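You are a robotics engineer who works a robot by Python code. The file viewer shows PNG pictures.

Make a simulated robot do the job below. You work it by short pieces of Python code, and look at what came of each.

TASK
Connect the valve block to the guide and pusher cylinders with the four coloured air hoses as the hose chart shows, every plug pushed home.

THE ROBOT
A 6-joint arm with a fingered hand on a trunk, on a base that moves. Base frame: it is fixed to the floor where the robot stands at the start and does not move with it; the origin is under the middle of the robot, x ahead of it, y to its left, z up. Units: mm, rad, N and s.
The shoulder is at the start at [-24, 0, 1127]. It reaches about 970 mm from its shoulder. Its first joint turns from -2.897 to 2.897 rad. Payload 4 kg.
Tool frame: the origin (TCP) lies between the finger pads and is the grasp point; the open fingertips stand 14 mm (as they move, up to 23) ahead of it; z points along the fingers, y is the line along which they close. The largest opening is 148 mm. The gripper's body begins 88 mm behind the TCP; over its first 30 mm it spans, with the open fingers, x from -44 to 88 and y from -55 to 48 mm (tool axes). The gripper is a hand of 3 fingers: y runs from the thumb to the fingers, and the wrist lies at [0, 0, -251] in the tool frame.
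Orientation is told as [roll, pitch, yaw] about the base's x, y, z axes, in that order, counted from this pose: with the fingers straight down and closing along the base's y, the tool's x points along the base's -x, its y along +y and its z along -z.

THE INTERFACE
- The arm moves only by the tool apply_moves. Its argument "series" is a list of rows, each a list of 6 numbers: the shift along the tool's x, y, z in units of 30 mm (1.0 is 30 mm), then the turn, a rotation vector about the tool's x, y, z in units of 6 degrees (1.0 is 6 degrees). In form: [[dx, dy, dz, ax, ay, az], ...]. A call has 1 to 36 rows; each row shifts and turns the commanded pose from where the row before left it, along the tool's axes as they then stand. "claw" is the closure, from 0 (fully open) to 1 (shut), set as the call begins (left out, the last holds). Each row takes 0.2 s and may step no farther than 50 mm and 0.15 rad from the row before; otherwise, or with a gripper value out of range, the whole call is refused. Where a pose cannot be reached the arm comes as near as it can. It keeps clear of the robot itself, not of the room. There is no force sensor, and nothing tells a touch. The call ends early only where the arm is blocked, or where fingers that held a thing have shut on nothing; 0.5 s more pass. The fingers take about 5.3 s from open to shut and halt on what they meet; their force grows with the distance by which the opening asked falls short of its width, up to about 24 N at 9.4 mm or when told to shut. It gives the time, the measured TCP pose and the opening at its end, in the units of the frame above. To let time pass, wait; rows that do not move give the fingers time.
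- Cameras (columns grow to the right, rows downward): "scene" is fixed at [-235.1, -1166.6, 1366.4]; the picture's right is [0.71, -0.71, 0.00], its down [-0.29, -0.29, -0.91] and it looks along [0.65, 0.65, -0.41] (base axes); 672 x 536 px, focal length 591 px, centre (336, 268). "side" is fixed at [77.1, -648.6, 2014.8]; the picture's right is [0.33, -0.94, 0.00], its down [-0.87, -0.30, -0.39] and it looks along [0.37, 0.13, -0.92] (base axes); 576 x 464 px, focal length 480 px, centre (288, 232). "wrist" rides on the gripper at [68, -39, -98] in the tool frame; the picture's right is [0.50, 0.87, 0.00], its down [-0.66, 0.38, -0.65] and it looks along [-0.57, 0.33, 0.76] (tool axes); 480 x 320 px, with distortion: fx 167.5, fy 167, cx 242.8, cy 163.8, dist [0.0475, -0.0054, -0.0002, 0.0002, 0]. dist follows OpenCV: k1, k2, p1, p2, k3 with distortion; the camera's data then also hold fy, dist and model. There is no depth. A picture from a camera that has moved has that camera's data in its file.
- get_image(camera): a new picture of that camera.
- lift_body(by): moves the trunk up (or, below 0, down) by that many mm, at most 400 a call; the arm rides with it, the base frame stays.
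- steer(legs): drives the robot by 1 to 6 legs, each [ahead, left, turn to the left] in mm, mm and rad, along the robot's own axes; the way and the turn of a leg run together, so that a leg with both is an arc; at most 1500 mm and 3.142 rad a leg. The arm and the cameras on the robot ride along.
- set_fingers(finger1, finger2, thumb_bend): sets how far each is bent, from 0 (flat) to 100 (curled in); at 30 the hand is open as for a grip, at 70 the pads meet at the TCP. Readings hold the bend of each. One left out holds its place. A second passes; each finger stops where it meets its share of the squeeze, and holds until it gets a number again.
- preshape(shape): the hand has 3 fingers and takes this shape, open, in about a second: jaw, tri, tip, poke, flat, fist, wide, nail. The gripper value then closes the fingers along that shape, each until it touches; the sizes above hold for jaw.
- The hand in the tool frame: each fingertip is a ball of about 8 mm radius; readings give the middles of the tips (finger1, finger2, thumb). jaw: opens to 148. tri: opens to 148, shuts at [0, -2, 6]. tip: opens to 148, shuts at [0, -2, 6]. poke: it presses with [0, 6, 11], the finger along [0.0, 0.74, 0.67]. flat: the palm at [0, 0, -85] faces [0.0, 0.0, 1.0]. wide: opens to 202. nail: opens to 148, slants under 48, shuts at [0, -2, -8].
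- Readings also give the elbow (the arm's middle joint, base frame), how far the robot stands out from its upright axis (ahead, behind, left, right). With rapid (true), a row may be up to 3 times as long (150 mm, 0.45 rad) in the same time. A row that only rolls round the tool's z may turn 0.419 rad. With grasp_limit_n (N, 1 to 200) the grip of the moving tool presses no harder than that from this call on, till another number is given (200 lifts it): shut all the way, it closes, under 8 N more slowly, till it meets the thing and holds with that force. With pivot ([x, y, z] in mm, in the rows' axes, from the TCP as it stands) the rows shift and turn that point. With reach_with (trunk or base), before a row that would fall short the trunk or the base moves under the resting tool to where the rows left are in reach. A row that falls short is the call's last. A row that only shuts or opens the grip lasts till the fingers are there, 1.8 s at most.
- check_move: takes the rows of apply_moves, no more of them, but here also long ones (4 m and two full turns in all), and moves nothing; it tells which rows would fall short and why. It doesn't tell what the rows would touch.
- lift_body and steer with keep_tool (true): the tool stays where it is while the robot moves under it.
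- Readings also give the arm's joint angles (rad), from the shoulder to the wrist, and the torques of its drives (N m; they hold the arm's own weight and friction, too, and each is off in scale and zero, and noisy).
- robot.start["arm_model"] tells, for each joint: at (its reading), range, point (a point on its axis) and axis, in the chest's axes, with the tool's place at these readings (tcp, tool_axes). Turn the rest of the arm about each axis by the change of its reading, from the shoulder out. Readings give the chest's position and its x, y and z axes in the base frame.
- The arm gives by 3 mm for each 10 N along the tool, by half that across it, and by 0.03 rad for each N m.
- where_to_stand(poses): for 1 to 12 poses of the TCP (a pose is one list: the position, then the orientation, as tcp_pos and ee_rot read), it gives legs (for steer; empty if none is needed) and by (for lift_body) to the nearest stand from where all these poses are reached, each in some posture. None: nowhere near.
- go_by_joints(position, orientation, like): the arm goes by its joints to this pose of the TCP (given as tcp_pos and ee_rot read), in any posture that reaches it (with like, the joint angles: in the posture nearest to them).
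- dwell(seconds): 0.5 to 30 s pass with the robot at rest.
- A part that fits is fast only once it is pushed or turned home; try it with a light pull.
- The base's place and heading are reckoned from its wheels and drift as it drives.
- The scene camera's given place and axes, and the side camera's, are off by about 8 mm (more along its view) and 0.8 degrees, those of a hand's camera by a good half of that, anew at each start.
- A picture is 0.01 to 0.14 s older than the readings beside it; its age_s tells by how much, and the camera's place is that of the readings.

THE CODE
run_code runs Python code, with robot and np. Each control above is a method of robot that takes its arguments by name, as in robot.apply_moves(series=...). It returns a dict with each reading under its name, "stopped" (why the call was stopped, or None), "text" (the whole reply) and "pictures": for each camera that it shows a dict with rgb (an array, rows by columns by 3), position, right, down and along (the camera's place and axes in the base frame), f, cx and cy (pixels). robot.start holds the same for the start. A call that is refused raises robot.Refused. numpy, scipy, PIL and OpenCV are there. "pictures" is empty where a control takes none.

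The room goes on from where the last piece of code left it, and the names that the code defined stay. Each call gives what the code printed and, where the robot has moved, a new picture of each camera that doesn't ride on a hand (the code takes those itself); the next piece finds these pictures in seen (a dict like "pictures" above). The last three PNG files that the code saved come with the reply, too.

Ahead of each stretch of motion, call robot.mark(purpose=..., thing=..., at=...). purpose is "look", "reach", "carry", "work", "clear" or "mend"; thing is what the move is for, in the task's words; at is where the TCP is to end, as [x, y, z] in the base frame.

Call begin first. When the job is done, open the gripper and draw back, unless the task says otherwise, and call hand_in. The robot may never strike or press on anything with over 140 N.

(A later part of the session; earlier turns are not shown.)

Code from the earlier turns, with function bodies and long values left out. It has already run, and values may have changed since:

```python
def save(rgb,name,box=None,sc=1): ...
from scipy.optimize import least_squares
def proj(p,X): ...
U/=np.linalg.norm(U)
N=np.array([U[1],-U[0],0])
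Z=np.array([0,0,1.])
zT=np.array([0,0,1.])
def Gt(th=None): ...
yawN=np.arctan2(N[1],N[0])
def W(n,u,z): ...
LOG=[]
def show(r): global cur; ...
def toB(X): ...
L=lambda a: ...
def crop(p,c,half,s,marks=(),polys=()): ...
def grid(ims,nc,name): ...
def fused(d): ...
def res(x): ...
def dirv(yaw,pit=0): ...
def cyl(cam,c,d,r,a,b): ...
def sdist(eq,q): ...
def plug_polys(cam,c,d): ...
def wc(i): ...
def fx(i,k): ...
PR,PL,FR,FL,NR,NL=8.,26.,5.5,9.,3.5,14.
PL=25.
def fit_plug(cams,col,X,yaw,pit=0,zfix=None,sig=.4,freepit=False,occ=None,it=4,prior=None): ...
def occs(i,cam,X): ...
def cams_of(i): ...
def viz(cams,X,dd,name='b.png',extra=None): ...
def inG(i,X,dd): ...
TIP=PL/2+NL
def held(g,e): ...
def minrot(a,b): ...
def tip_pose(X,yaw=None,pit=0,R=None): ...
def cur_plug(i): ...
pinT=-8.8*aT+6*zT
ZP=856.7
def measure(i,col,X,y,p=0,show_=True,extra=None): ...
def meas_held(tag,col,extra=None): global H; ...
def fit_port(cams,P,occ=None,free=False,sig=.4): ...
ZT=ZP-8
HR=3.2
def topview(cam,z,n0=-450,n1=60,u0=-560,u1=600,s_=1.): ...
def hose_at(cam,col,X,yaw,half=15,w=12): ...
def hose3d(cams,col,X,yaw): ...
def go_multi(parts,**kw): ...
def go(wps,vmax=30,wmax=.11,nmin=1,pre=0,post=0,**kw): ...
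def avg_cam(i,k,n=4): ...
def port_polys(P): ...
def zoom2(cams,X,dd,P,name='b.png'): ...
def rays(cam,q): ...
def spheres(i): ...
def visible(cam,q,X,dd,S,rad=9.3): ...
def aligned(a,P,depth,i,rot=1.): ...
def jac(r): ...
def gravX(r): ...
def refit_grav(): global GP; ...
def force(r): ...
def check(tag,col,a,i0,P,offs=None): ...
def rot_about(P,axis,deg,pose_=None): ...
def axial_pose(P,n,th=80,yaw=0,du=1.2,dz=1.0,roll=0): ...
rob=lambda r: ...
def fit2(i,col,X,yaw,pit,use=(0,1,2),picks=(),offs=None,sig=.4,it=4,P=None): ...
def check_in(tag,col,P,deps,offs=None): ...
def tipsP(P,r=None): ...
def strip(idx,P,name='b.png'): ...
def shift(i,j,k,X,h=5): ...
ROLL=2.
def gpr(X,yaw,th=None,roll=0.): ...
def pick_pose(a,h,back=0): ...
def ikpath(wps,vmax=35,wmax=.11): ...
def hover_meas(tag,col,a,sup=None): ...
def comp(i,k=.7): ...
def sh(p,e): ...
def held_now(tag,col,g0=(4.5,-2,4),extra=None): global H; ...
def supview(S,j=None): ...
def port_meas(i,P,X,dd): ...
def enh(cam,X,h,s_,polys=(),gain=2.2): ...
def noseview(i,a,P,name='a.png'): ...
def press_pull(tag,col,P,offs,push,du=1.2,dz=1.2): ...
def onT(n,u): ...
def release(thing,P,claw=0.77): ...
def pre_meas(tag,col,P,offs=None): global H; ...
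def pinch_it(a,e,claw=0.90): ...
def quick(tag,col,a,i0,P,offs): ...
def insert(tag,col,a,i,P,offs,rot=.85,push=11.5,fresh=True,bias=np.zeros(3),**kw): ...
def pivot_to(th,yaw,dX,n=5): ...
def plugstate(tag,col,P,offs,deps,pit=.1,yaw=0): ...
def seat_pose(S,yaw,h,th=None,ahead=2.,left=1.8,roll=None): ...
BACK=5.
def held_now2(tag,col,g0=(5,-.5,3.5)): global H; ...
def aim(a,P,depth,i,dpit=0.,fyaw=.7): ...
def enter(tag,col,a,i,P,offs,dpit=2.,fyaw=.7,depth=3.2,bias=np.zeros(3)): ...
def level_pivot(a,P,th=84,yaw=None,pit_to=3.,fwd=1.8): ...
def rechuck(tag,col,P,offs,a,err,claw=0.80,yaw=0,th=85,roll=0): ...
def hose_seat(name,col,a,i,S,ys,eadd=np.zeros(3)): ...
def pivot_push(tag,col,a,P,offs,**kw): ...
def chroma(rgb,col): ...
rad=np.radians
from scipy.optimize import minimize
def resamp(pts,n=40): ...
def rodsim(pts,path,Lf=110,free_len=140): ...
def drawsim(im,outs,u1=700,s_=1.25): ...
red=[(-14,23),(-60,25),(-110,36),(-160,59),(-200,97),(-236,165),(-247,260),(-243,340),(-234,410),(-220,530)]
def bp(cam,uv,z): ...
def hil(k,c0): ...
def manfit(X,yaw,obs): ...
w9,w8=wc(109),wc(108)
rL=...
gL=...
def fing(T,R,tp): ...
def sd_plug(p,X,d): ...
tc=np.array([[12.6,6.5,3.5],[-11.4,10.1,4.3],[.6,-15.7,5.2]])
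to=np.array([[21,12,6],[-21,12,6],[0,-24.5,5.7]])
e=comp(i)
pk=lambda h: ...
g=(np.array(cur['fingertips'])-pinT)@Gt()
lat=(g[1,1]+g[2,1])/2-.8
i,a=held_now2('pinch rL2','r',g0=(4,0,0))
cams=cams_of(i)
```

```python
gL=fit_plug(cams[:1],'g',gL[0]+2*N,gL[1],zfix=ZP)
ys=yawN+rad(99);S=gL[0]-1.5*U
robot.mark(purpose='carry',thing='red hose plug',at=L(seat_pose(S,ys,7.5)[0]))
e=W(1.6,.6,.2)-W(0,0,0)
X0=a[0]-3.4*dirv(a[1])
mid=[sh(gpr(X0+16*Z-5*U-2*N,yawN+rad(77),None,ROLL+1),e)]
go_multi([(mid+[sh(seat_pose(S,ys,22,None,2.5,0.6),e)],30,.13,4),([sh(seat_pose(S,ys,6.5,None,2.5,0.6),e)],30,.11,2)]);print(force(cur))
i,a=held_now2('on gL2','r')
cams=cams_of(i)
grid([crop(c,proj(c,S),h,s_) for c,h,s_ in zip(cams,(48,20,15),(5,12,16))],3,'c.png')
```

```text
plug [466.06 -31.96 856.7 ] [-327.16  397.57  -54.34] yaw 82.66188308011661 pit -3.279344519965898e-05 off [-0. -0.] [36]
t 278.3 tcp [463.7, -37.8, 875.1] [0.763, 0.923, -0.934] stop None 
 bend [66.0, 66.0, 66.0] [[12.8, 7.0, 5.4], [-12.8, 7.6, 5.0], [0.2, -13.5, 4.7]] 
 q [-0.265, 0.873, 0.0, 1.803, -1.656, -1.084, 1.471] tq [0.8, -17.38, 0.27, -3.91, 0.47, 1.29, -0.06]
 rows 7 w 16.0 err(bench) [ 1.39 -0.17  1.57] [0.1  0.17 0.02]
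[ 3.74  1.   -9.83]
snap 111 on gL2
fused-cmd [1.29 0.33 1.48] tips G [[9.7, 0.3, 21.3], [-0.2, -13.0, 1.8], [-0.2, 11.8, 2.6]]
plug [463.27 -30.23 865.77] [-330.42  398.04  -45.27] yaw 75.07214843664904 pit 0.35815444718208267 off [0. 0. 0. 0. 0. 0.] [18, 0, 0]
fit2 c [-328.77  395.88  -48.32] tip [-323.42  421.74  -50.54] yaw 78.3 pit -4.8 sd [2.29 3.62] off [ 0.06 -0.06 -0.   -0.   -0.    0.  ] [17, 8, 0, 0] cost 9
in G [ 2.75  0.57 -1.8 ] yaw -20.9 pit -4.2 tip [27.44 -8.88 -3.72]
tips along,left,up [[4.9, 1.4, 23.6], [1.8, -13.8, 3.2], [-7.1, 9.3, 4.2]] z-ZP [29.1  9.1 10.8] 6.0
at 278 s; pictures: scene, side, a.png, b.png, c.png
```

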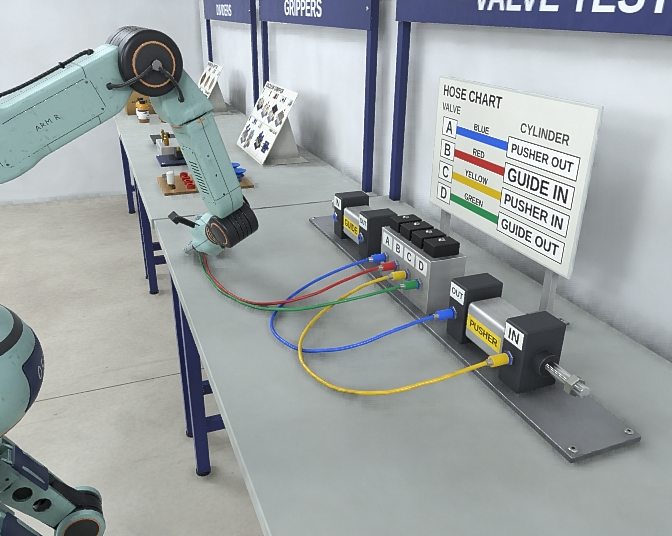

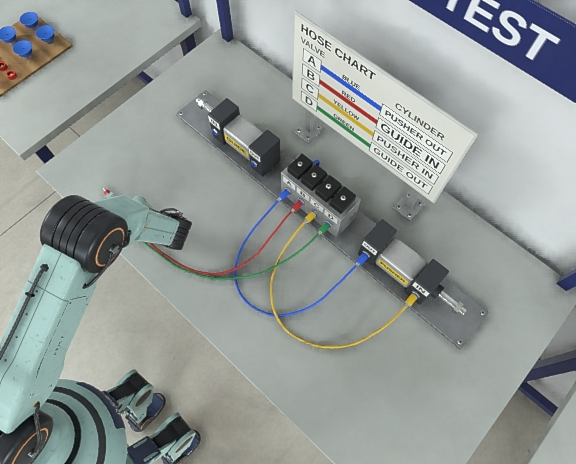

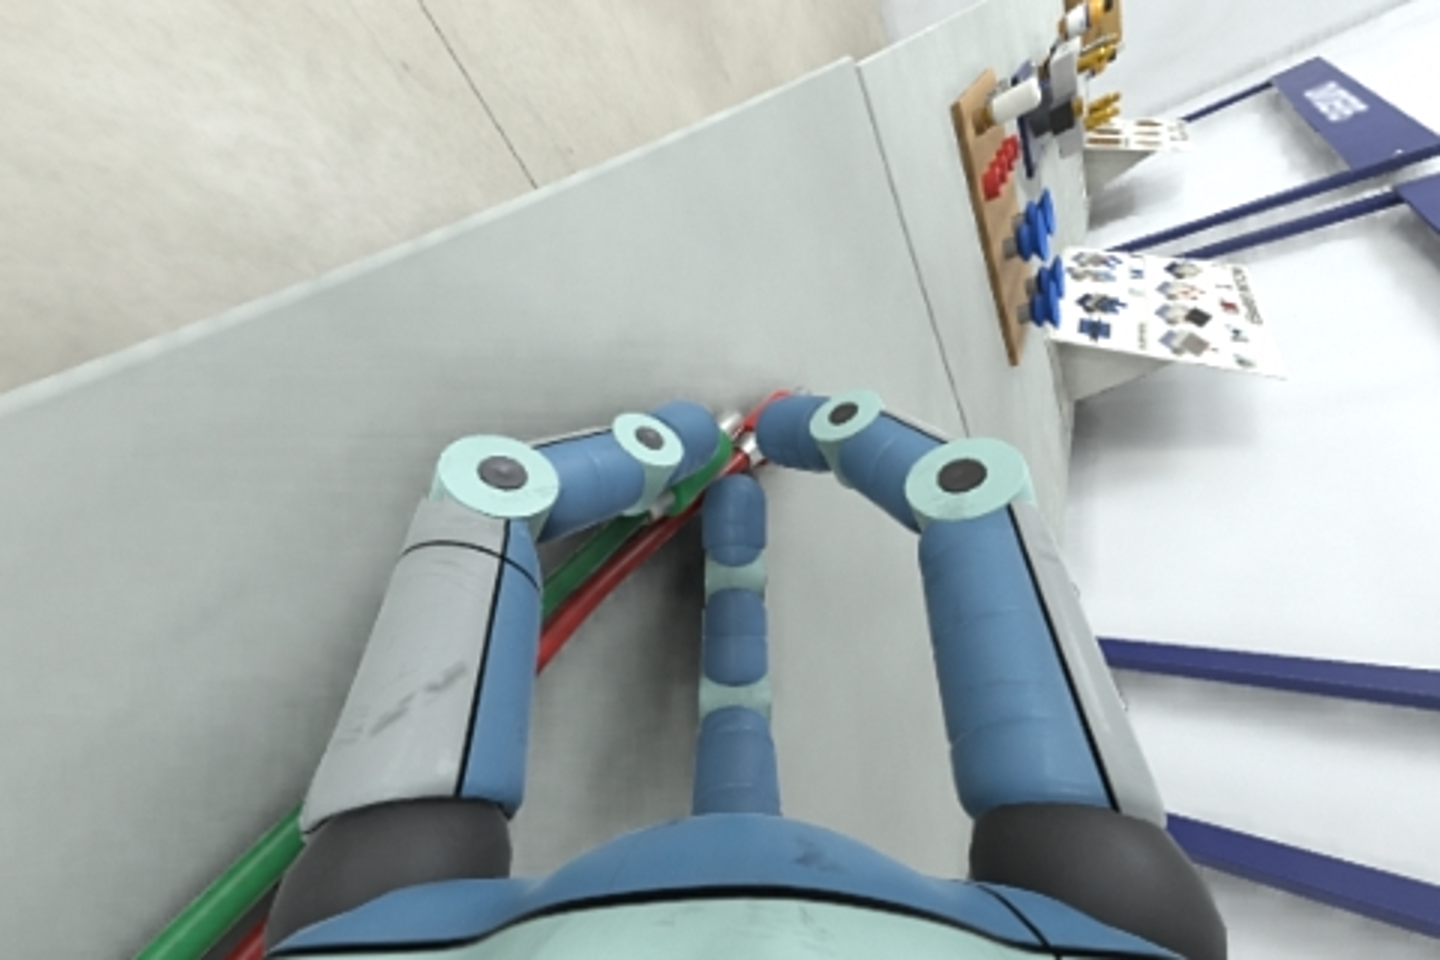

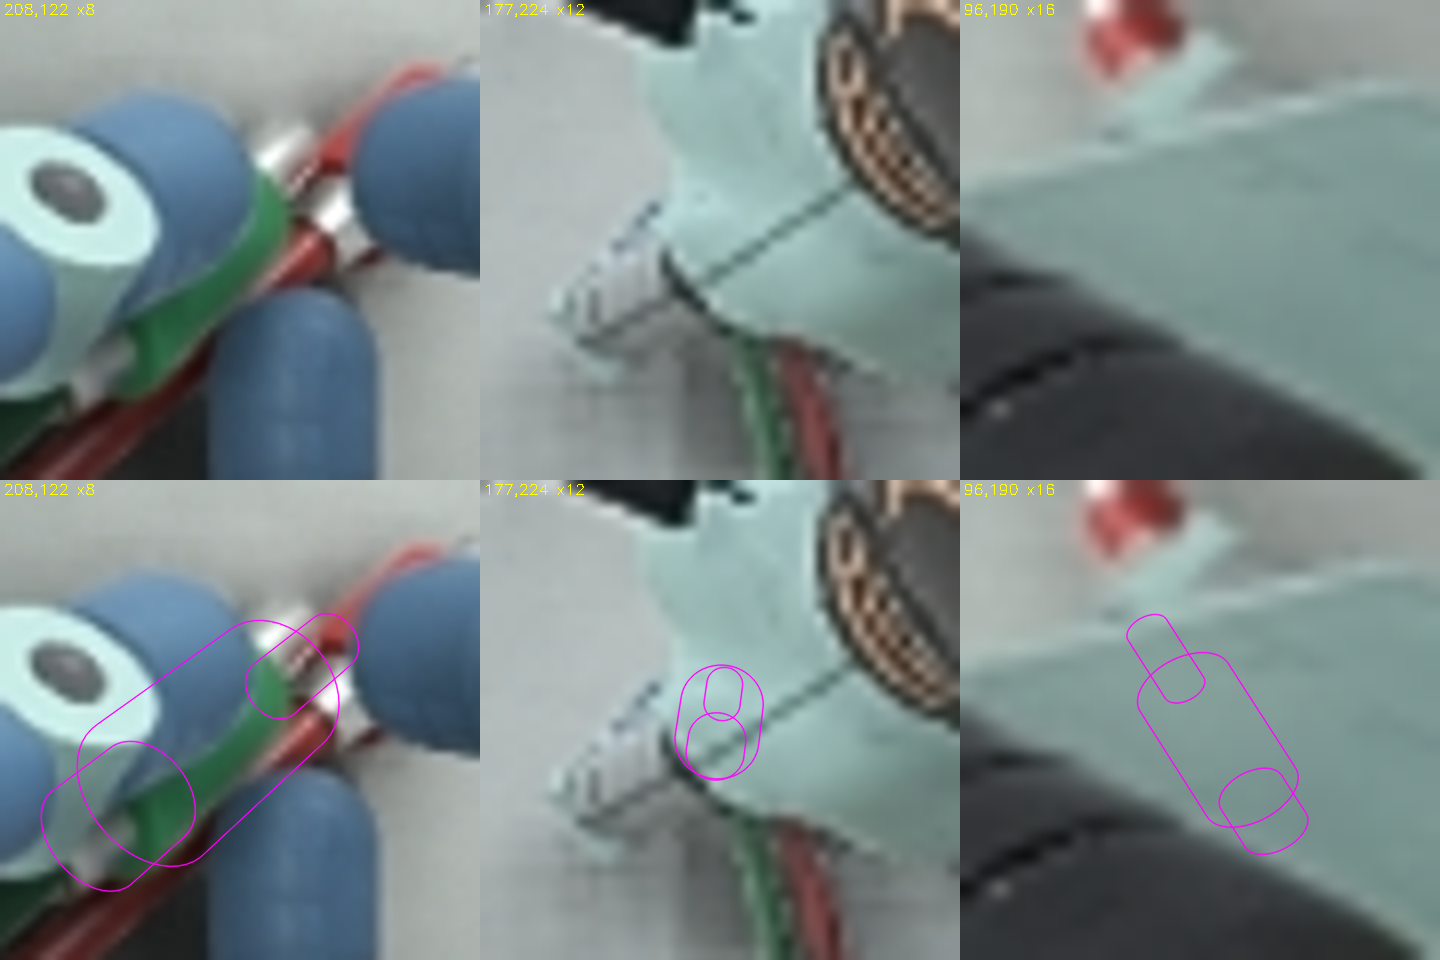

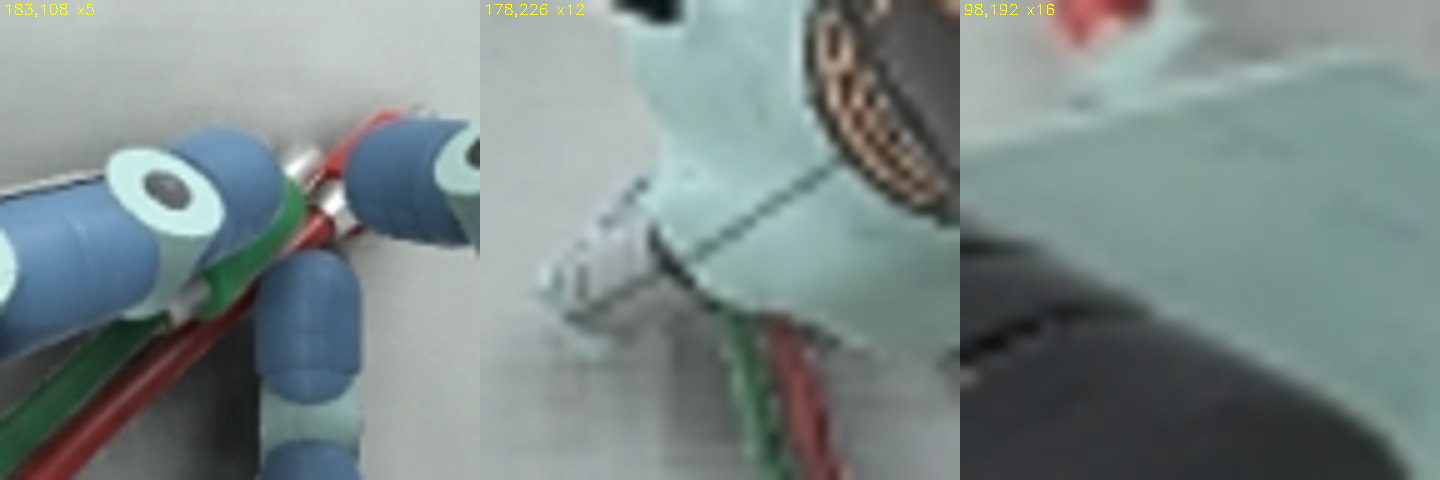

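```python
rL=(onT(-312,439),yawN+rad(83),0.)
robot.mark(purpose='mend',thing='red hose plug',at=L(pick_pose(rL,0.4)[0]))
wps=[gpr(onT(-325,397)+25*Z,yawN+rad(95),None,ROLL),gpr(rL[0]-8*dirv(rL[1])+25*Z-3*N,rL[1]-rad(12),None,ROLL+1.5)]
go(wps,vmax=25,wmax=.11,claw=0.775,grasp_limit_n=200)
i,rL=hover_meas('hover rL3','r',rL)
cams=cams_of(i);gL=fit_plug(cams[:1],'g',gL[0],gL[1],zfix=ZP)
grid([crop(cams[0],proj(cams[0],.5*(gL[0]+rL[0])),60,6,(),pl) for pl in ((),plug_polys(cams[0],gL[0],dirv(gL[1]))+plug_polys(cams[0],rL[0],dirv(rL[1])))],2,'c.png')
for k,d in enumerate(LOG[:45]): print(k,d.get('tag'),end='; ')
```

```text
t 280.1 tcp [491.3, -6.5, 892.7] [0.742, 0.941, -1.447] stop None 
 bend [61.0, 61.0, 61.0] [[21.2, 12.1, 6.5], [-21.1, 11.8, 5.6], [-0.4, -25.4, 6.4]] 
 q [-0.431, 0.766, 0.0, 2.077, -0.892, -0.96, 1.229] tq [-0.38, -19.66, 0.23, -2.92, 0.09, -1.2, 0.02]
 rows 6 w 31.9 err(bench) [1.55 1.65 0.48] [ 0.18 -0.16 -0.41]
snap 112 hover rL3
fused-cmd [1.37 1.07 0.22]
plug [495.09  -2.09 856.7 ] [-312.62  436.61  -54.34] yaw 83.17083377358331 pit -0.00023190229961358292 off [ 0. -0.  0.  0.  0.  0.] [31, 0, 0]
plug [464.36 -33.62 856.7 ] [-328.05  395.37  -54.34] yaw 87.88856690513944 pit 0.0001334654370423483 off [-0.  0.] [14]
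0 stand; 1 stand; 2 over bR; 3 near bR; 4 at bR; 5 grip bR; 6 lift bR; 7 reopen; 8 at bR; 9 grip bR; 10 lift bR; 11 pre PO; 12 at bR; 13 grip bR; 14 seat bR; 15 lift; 16 turn; 17 pre PO; 18 at bR; 19 on hose; 20 on hose; 21 carry; 22 tight; 23 tight2; 24 recentre; 25 released; 26 at bR; 27 on plug; 28 chuck; 29 pre PO; 30 half in; 31 push; 32 push; 33 push; 34 open; 35 closed; 36 push; 37 pull; 38 ctx; 39 body grip; 40 press; 41 pull; 42 pull2; 43 over rR; 44 on plug;
at 280 s; pictures: scene, side, b.png, a.png, c.png
```

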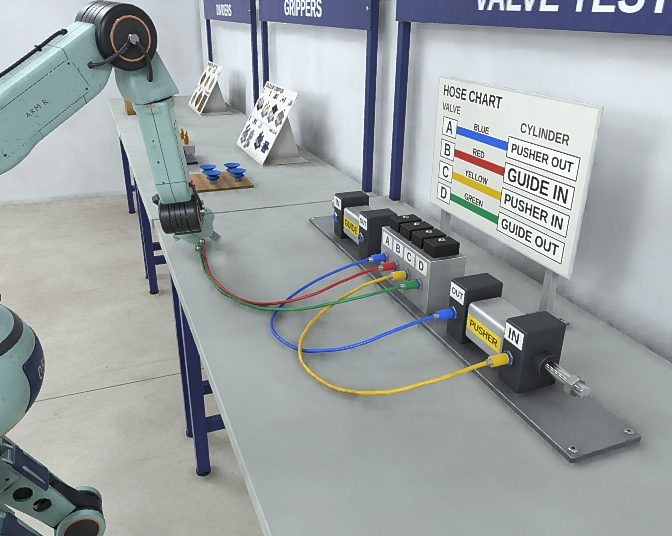

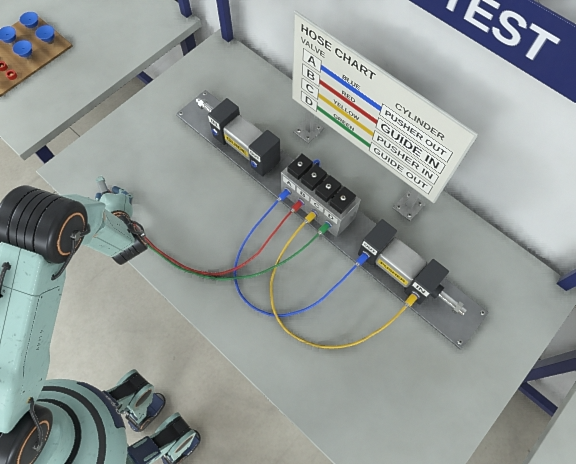

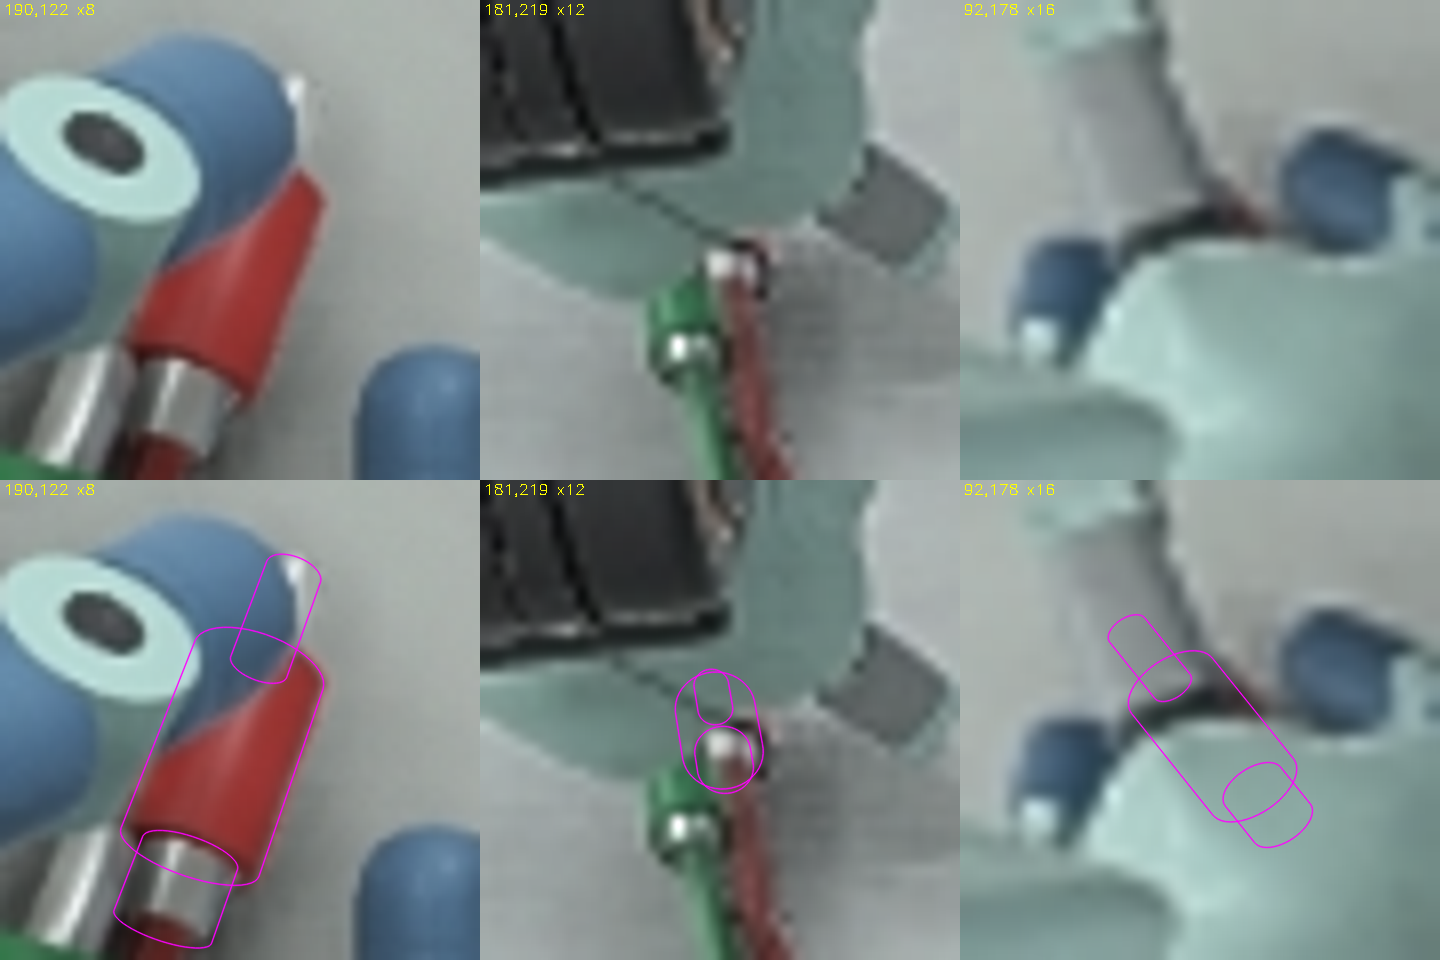

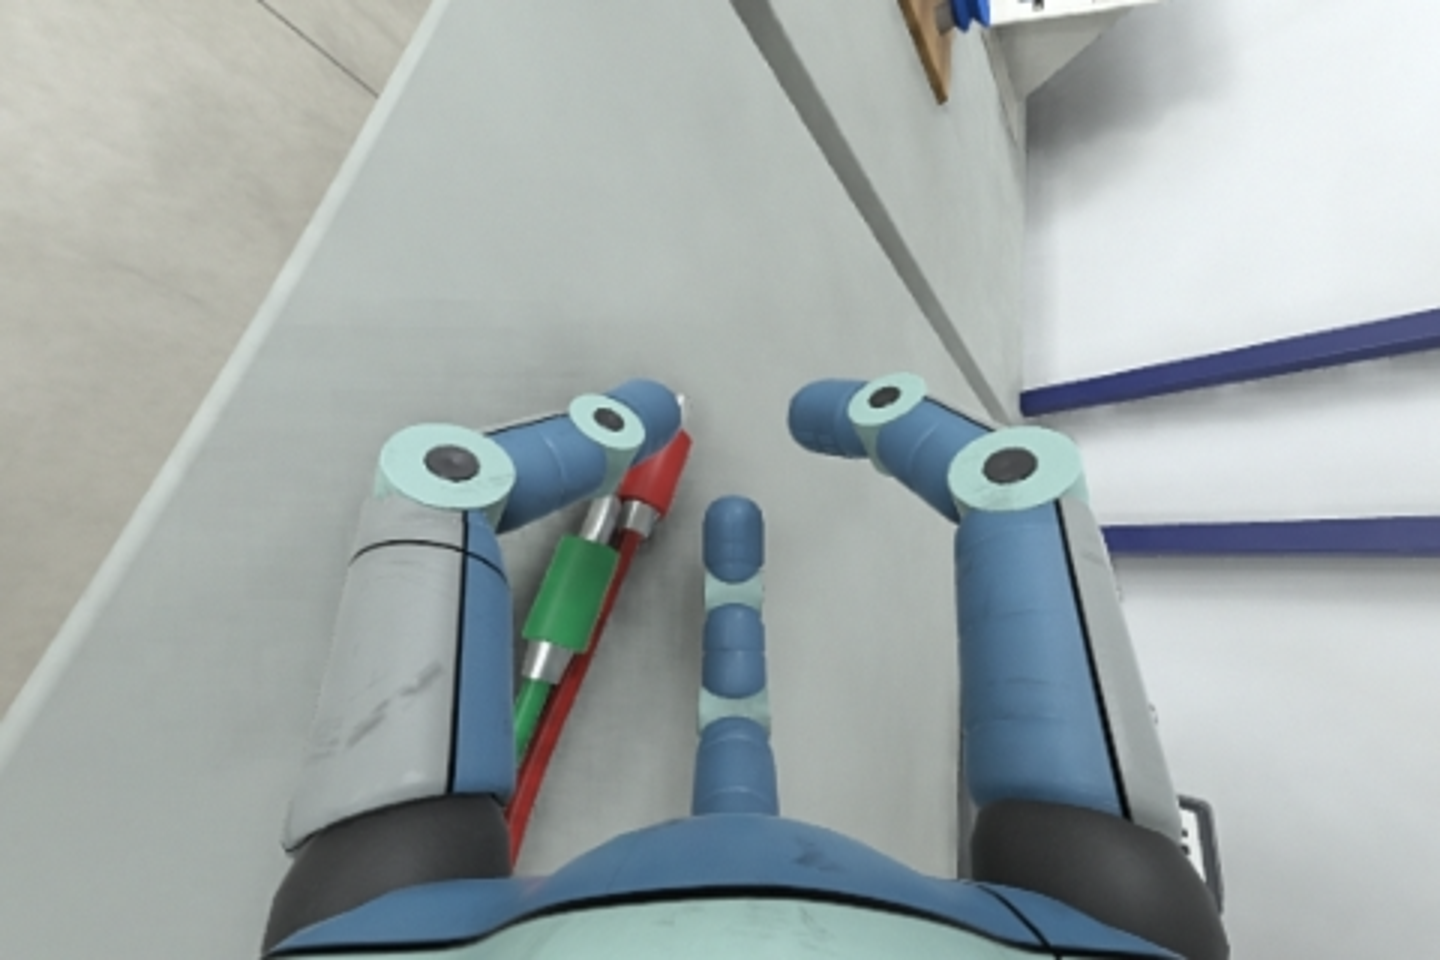

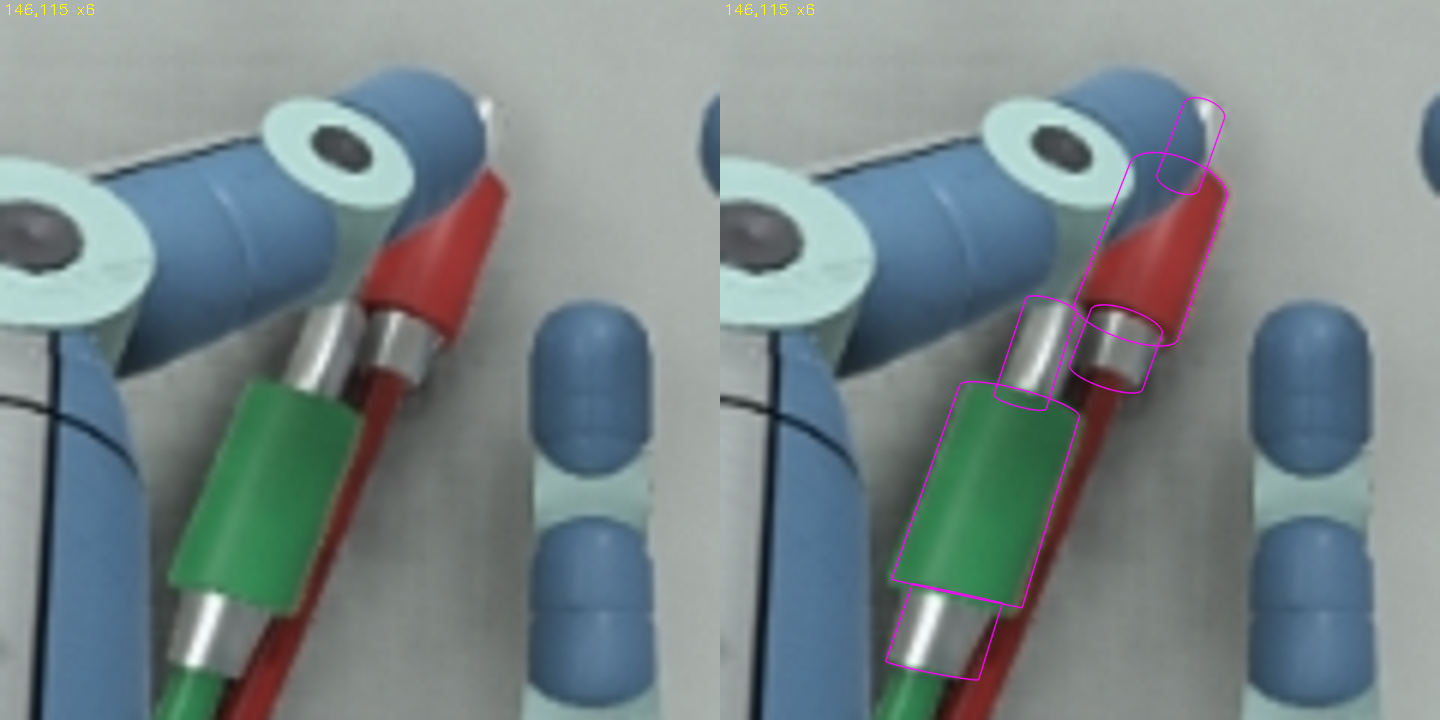

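```python
for k in list(range(3,30))+[44,95,107,110]:
    d=LOG[k]
    try:
        T,R=fused(d);tp=T+np.array(d['r']['fingertips'])@R.T;th_=np.degrees(np.arccos(-R[2,2]))
        print(k,d.get('tag'),'t',d['r'].get('time'),'th %.0f'%th_,'z',(tp[:,2]-ZP).round(1),'gap %.1f'%np.linalg.norm(tp[1]-tp[2]),[v for kk,v in d['r'].items() if 'bend' in kk],force(d['r']).round(1))
    except Exception as ex: print(k,ex)
import linecache
ks=sorted([k for k in linecache.cache if k.startswith('code')],key=lambda k:int(k[4:]))
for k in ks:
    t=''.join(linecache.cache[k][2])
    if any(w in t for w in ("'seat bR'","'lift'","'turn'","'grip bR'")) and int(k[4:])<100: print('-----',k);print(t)
```

```text
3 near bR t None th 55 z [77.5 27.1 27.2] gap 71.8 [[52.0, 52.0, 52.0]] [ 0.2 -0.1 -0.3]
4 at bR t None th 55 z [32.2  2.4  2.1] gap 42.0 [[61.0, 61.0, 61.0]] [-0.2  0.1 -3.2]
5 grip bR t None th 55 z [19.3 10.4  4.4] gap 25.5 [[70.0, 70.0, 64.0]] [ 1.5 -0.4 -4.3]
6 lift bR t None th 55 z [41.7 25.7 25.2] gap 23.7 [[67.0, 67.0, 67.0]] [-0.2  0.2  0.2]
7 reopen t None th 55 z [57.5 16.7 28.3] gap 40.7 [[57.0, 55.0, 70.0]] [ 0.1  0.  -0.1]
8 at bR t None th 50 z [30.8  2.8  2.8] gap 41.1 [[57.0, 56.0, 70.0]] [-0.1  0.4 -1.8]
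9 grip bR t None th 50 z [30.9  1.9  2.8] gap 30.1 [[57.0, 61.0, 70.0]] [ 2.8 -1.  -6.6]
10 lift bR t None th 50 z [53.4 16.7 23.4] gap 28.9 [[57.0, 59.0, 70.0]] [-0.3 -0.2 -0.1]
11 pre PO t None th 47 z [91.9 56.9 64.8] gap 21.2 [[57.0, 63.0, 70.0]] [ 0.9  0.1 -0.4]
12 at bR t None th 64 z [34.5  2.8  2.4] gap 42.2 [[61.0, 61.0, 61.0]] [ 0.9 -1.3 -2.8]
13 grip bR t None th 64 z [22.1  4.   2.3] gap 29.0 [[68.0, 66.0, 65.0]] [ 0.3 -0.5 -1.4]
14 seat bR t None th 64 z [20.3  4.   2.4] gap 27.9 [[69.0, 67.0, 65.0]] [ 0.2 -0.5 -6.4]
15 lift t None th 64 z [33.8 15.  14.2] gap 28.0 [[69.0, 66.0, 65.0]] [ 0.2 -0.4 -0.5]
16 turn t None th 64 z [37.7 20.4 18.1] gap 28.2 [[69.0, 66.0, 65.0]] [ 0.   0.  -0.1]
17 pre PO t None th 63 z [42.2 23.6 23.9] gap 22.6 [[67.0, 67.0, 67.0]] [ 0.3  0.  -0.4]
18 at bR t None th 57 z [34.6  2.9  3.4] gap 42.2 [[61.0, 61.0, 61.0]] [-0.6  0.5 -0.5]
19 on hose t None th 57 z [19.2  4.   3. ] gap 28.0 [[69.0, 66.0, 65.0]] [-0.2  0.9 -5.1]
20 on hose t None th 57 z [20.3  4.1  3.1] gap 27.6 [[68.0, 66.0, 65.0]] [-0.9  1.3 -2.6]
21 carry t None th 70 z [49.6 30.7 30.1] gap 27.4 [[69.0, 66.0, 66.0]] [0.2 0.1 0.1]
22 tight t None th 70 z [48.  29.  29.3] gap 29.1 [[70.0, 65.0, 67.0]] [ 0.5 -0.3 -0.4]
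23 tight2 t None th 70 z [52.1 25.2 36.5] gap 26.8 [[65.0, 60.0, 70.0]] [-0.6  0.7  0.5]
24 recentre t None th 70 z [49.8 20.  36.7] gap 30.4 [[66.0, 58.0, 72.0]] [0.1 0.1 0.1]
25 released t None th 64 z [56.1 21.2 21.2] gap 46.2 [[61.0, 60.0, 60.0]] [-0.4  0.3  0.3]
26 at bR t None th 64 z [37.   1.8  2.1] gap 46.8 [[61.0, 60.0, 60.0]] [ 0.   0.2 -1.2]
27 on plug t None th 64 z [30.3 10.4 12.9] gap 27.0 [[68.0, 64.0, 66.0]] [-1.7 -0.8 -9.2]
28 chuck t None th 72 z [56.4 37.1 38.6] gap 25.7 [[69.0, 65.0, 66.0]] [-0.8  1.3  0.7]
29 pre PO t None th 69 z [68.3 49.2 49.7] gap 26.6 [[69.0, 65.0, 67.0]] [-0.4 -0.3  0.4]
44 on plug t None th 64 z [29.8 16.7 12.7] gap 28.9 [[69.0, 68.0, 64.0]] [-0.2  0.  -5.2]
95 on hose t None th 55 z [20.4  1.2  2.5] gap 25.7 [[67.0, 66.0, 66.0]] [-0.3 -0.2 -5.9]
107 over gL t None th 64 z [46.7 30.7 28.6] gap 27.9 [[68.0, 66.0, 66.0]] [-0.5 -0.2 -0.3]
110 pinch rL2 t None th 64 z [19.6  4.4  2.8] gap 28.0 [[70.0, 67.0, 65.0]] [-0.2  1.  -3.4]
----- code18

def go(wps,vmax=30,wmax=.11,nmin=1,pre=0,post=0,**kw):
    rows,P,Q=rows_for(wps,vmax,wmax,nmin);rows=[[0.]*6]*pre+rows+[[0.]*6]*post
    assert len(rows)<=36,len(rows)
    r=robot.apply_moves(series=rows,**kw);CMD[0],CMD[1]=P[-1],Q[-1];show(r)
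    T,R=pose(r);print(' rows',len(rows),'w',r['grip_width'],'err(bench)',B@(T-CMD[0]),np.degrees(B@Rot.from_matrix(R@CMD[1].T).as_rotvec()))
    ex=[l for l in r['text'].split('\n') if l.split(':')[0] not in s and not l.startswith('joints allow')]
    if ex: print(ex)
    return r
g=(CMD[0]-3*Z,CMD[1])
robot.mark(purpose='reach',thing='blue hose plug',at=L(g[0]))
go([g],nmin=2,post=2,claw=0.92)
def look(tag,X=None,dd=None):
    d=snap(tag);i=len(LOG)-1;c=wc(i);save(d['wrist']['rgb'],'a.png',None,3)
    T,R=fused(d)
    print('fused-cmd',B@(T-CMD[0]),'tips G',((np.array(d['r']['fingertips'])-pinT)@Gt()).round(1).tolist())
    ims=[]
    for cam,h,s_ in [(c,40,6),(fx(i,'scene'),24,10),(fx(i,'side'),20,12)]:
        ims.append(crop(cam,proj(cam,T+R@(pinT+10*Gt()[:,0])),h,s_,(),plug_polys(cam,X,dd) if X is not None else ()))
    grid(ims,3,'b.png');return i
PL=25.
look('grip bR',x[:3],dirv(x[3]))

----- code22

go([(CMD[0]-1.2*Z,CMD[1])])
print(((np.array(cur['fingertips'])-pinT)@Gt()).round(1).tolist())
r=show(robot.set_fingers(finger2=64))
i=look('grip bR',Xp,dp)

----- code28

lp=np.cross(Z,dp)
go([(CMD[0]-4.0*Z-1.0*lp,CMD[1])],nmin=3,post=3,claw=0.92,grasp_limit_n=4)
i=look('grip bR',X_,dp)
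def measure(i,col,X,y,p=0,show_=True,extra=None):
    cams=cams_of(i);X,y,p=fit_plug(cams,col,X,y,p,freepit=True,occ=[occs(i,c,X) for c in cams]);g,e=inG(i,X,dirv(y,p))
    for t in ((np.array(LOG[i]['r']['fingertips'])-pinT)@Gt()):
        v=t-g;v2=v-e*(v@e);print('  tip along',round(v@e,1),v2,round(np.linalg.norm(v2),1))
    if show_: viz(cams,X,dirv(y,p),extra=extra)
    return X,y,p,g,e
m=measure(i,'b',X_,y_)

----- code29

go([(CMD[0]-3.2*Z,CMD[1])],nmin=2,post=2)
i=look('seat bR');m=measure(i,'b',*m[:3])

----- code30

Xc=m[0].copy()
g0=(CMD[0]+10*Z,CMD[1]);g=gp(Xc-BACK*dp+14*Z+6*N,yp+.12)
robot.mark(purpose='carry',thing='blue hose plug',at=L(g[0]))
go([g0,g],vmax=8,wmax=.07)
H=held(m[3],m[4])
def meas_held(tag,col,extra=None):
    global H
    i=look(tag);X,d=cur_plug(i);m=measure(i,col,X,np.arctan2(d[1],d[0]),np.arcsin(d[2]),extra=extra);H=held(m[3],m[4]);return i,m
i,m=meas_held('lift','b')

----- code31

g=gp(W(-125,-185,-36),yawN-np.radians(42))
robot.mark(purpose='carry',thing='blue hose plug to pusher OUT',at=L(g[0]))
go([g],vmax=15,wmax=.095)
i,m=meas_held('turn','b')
at 280 s; pictures: none, as the robot has not moved
```

```python
zt=toB([0,0,ZT])[2];print('table z',zt)
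def line(cam,A,Bp): return proj(cam,np.linspace(A,Bp,60))
def plate_polys(cam,n0,u1,h,ua,ub):
    return [line(cam,W(n0,ua,zt),W(n0,min(ub,u1),zt)),line(cam,W(n0,ua,zt+h),W(n0,min(ub,u1),zt+h))]+([line(cam,W(n0,u1,zt+h),W(n0+100,u1,zt+h)),line(cam,W(n0,u1,zt),W(n0,u1,zt+h))] if ub>=u1 else [])
def opn(ps): return [np.r_[p,p[::-1]] for p in ps]
n0,u1,h=-14,490,10
ims=[]
for pl in (0,1):
  for cam,X,hh,s_,ua,ub in [(wc(106),W(-5,470,zt+5),30,8,380,600),(wc(96),W(-14,-10,zt+5),60,4,-100,60),(fx(112,'scene'),W(-5,430,zt+5),20,12,200,600)]:
    ims.append(crop(cam,proj(cam,X),hh,s_,(),opn(plate_polys(cam,n0,u1,h,ua,ub)) if pl else ()))
grid(ims,3,'a.png')
ims=[]
for pl in (0,1):
  for cam,X,hh,s_,ua,ub in [(fx(112,'side'),W(20,430,zt+5),40,6,200,600),(fx(112,'scene'),W(-14,-480,zt+5),24,10,-500,-300),(wc(105),W(-14,10,zt+5),60,4,-100,100)]:
    ims.append(crop(cam,proj(cam,X),hh,s_,(),opn(plate_polys(cam,n0,u1,h,ua,ub)) if pl else ()))
grid(ims,3,'b.png')
```

```text
table z -62.34031686492426
at 280 s; pictures: a.png, b.png
```

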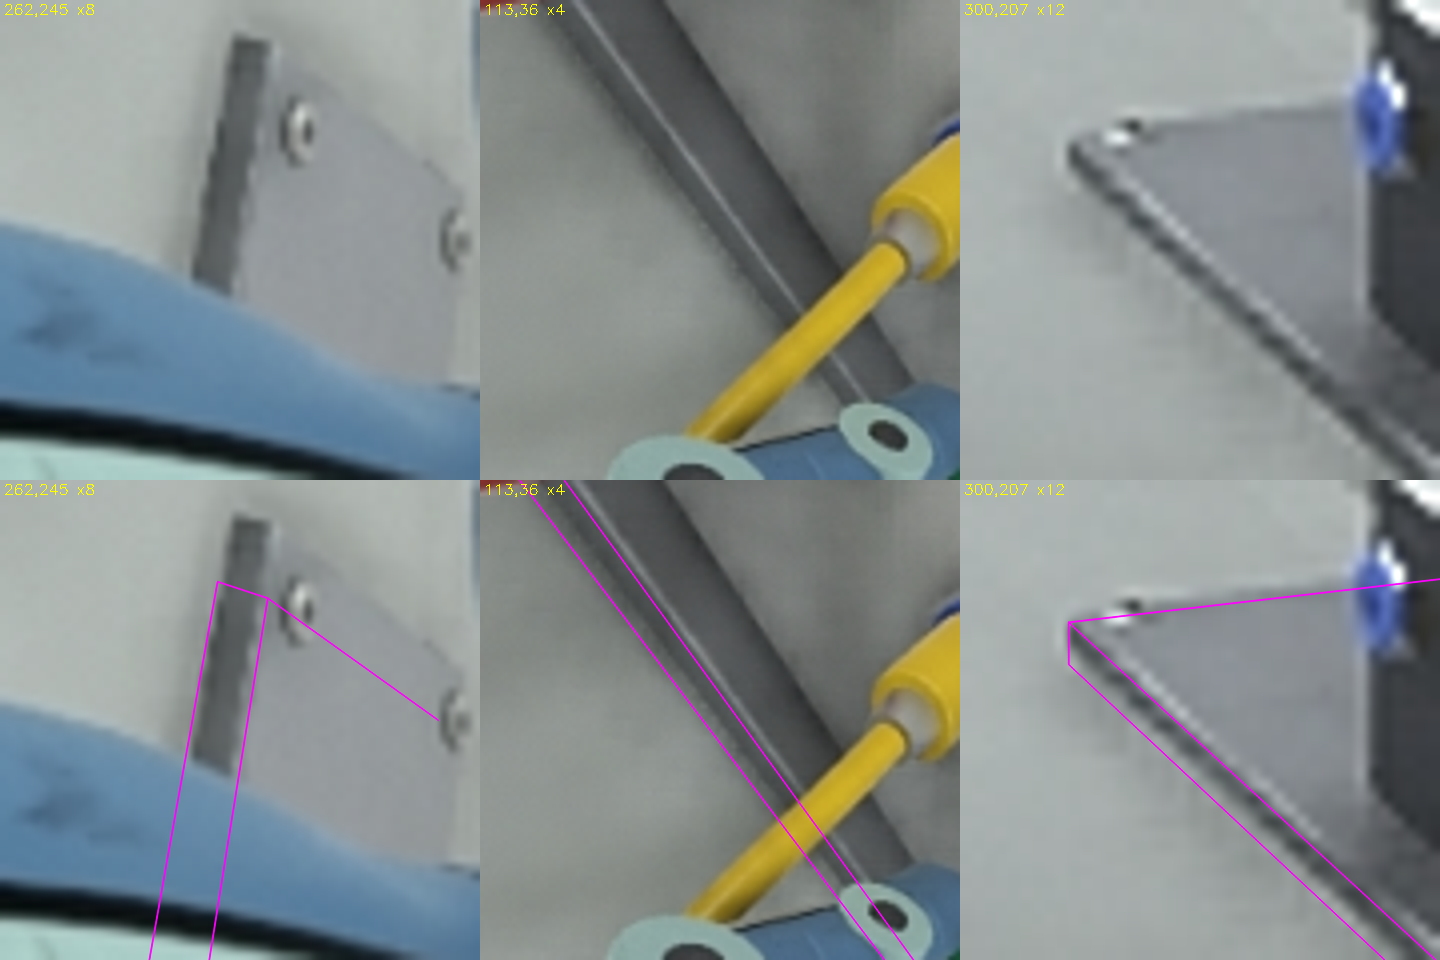

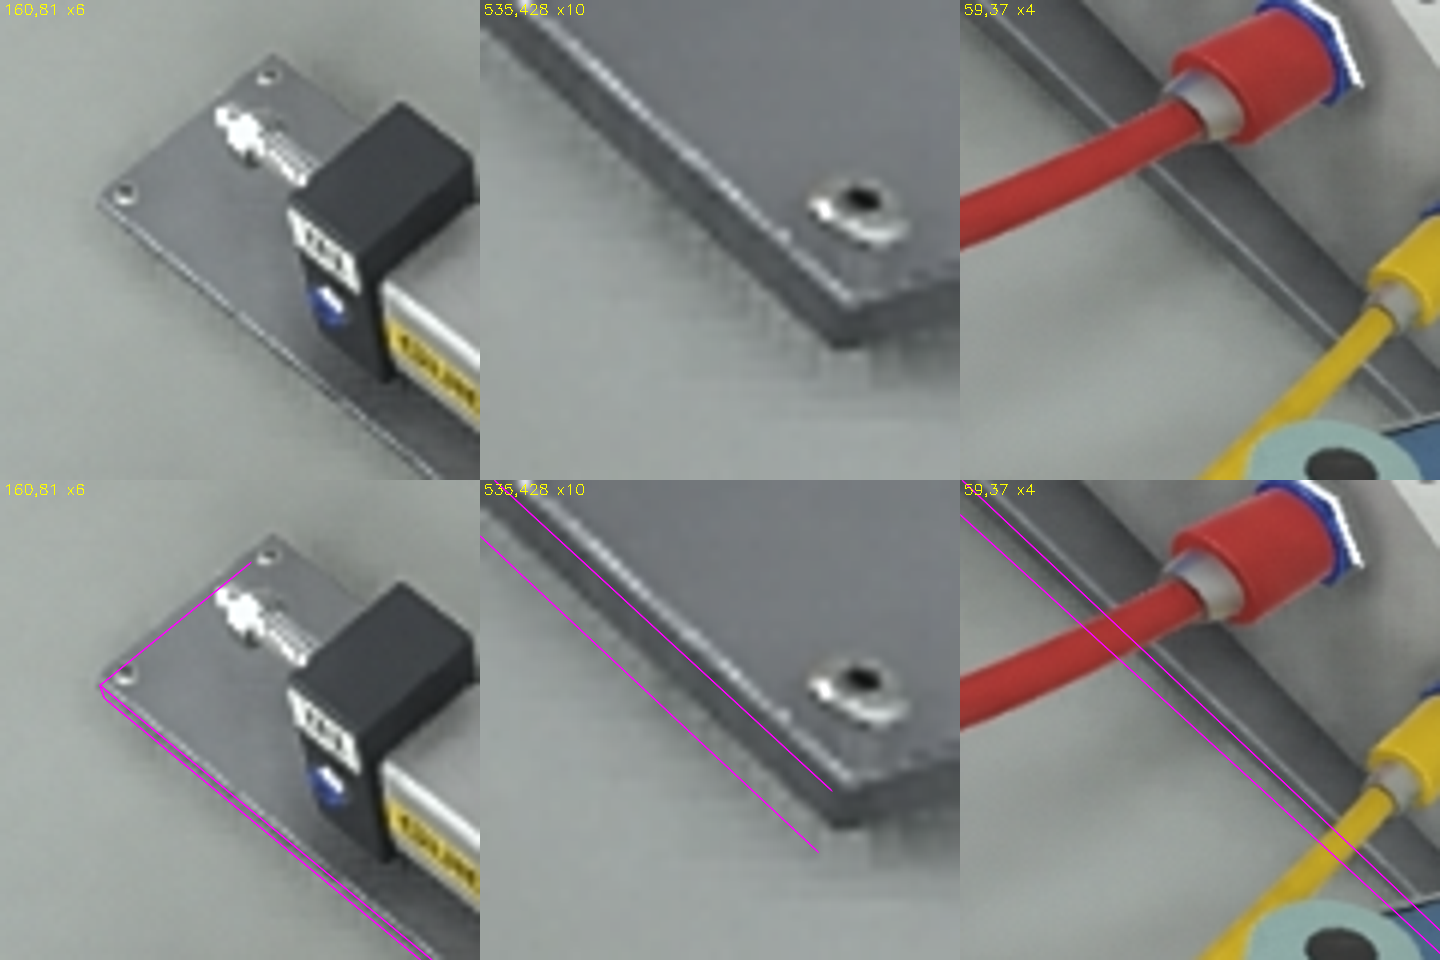

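```python
def rodsim2(pts,path,Lf=160,free_len=140):
    p,l=resamp(pts);th=np.unwrap(np.arctan2(*np.diff(p,axis=0).T[::-1]));th=th+2*np.pi*np.round((np.pi-th[0])/2/np.pi);p0=p[0];n=len(th)
    pos=lambda th:p0+l*np.cumsum(np.c_[np.cos(th),np.sin(th)],0)
    w=np.clip((np.arange(1,n+1)*l-free_len)/60,0,1)*l/Lf**3;out=[np.r_[[p0],pos(th)]];cur_=np.r_[pos(th)[-1],th[-1]];print('len',l*n)
    for tg in path:
        ky=0. if tg[2] is None else 1.;tg=np.array([tg[0],tg[1],rad(tg[2] or 0)]);k=int(np.linalg.norm(tg[:2]-cur_[:2])/8)+1
        for f in np.arange(1,k+1)/k:
            t=cur_+(tg-cur_)*f;x0=pos(th)
            def E(th):
                x=pos(th);d=x-x0;r=np.sqrt((d**2).sum(1)+.05);dth=np.diff(th);e=x[-1]-t[:2]
                v=.5*(dth**2).sum()/l+(w*r).sum()+1e-4*(e@e)+ky*(th[-1]-t[2])**2+(th[0]-np.pi)**2
                gx=(w/r)[:,None]*d;gx[-1]+=2e-4*e;c=np.cumsum(gx[::-1],0)[::-1];g=l*(-np.sin(th)*c[:,0]+np.cos(th)*c[:,1]);g[1:]+=dth/l;g[:-1]-=dth/l;g[-1]+=2*ky*(th[-1]-t[2]);g[0]+=2*(th[0]-np.pi)
                return v*1e3,g*1e3
            th=minimize(E,th,jac=True,method='BFGS',options=dict(maxiter=600)).x
        F=-2e-4*(pos(th)[-1]-t[:2])*1e6;d=np.array([np.cos(th[-1]),np.sin(th[-1])])
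        print(tg[:2],'yaw %.0f curv %.1f pull %.0f side %.0f'%(np.degrees(th[-1]),(th[-1]-th[-2])/l*1000,F@d,F@[-d[1],d[0]]))
        cur_=np.r_[tg[:2],th[-1]];out.append(np.r_[[p0],pos(th)])
    return out
tv=topview(fx(112,'side'),ZP,u0=-450,u1=700,s_=1.25)
o1=rodsim2(red,[(-277,490,103),(-321,430,114),(-326,390,118),(-312,437,None),(-250,462,None),(-160,478,None),(-80,478,None),(-10,470,None)])
save(drawsim(tv,o1),'a.png')
o2=rodsim2(red,[(-312,437,None),(-250,462,None),(-160,478,None),(-80,490,20),(-10,498,-10),(-70,440,10),(-40,338,0)])
save(drawsim(topview(fx(107,'scene'),ZP,u0=-450,u1=700,s_=1.25),o2),'b.png')
for th_,mis,bk,ro in [(64,-12,4,3.5),(52,0,4,8),(52,-6,4,8),(52,-10,4,8),(48,0,4,8),(48,-6,4,8)]:
    T,R=gpr(rL[0]-bk*dirv(rL[1])-.8*Z,rL[1]+rad(mis),th_,ro);F=fing(T,R,tc);Fo=fing(T+5*Z,R,to)
    cl=lambda F,dn:min(sd_plug(p,gL[0]+dn*N,dirv(gL[1]))-r for f in F for p,r in f)
    print(th_,mis,'open %.1f closed %.1f'%(cl(Fo,0),cl(F,0)),'sweep',round(min(cl(F,-d) for d in range(30)),1),'tips z',[round(f[0][0][2]-ZP,1) for f in F],[round(f[0][0][2]-ZP,1) for f in Fo],'kn',[round(f[-1][0][2]-ZP,1) for f in F])
```

```text
len 652.9375227876303
[-277.  490.] yaw 103 curv 1.7 pull -138 side 40
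[-321.  430.] yaw 114 curv 3.6 pull -148 side 48
[-326.  390.] yaw 118 curv 6.1 pull -161 side 39
[-312.  437.] yaw 77 curv -0.2 pull 90 side -11
[-250.  462.] yaw 64 curv -0.4 pull 88 side -25
[-160.  478.] yaw 52 curv -0.4 pull 91 side -25
[-80. 478.] yaw 42 curv -0.4 pull 95 side -25
[-10. 470.] yaw 33 curv -0.3 pull 99 side -23
len 652.9375227876303
[-312.  437.] yaw 67 curv -0.4 pull -114 side -26
[-250.  462.] yaw 64 curv -0.4 pull 87 side -26
[-160.  478.] yaw 52 curv -0.4 pull 91 side -25
[-80. 490.] yaw 20 curv -6.9 pull 97 side 60
[-10. 498.] yaw -10 curv -13.7 pull 55 side 139
[-70. 440.] yaw 10 curv -1.2 pull -81 side -70
[-40. 338.] yaw -0 curv 3.1 pull -13 side -100
64 -12 open 4.4 closed -1.7 sweep -7.3 tips z [np.float64(20.9), np.float64(2.6), np.float64(1.7)] [np.float64(33.8), np.float64(-0.1), np.float64(2.5)] kn [np.float64(68.9), np.float64(7.5), np.float64(11.1)]
52 0 open 2.3 closed -1.9 sweep -2.3 tips z [np.float64(18.7), np.float64(1.3), np.float64(2.8)] [np.float64(30.0), np.float64(-1.4), np.float64(4.6)] kn [np.float64(70.3), np.float64(13.6), np.float64(23.4)]
52 -6 open 4.0 closed -0.7 sweep -1.4 tips z [np.float64(18.7), np.float64(1.3), np.float64(2.8)] [np.float64(30.0), np.float64(-1.4), np.float64(4.6)] kn [np.float64(70.3), np.float64(13.6), np.float64(23.4)]
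52 -10 open 5.2 closed 0.2 sweep -0.7 tips z [np.float64(18.7), np.float64(1.3), np.float64(2.8)] [np.float64(30.0), np.float64(-1.4), np.float64(4.6)] kn [np.float64(70.3), np.float64(13.6), np.float64(23.4)]
48 0 open 2.5 closed -1.2 sweep -1.5 tips z [np.float64(17.8), np.float64(1.2), np.float64(2.7)] [np.float64(28.5), np.float64(-1.2), np.float64(4.8)] kn [np.float64(70.2), np.float64(16.6), np.float64(26.4)]
48 -6 open 4.3 closed 0.0 sweep -0.5 tips z [np.float64(17.8), np.float64(1.2), np.float64(2.7)] [np.float64(28.5), np.float64(-1.2), np.float64(4.8)] kn [np.float64(70.2), np.float64(16.6), np.float64(26.4)]
at 280 s; pictures: a.png, b.png
```

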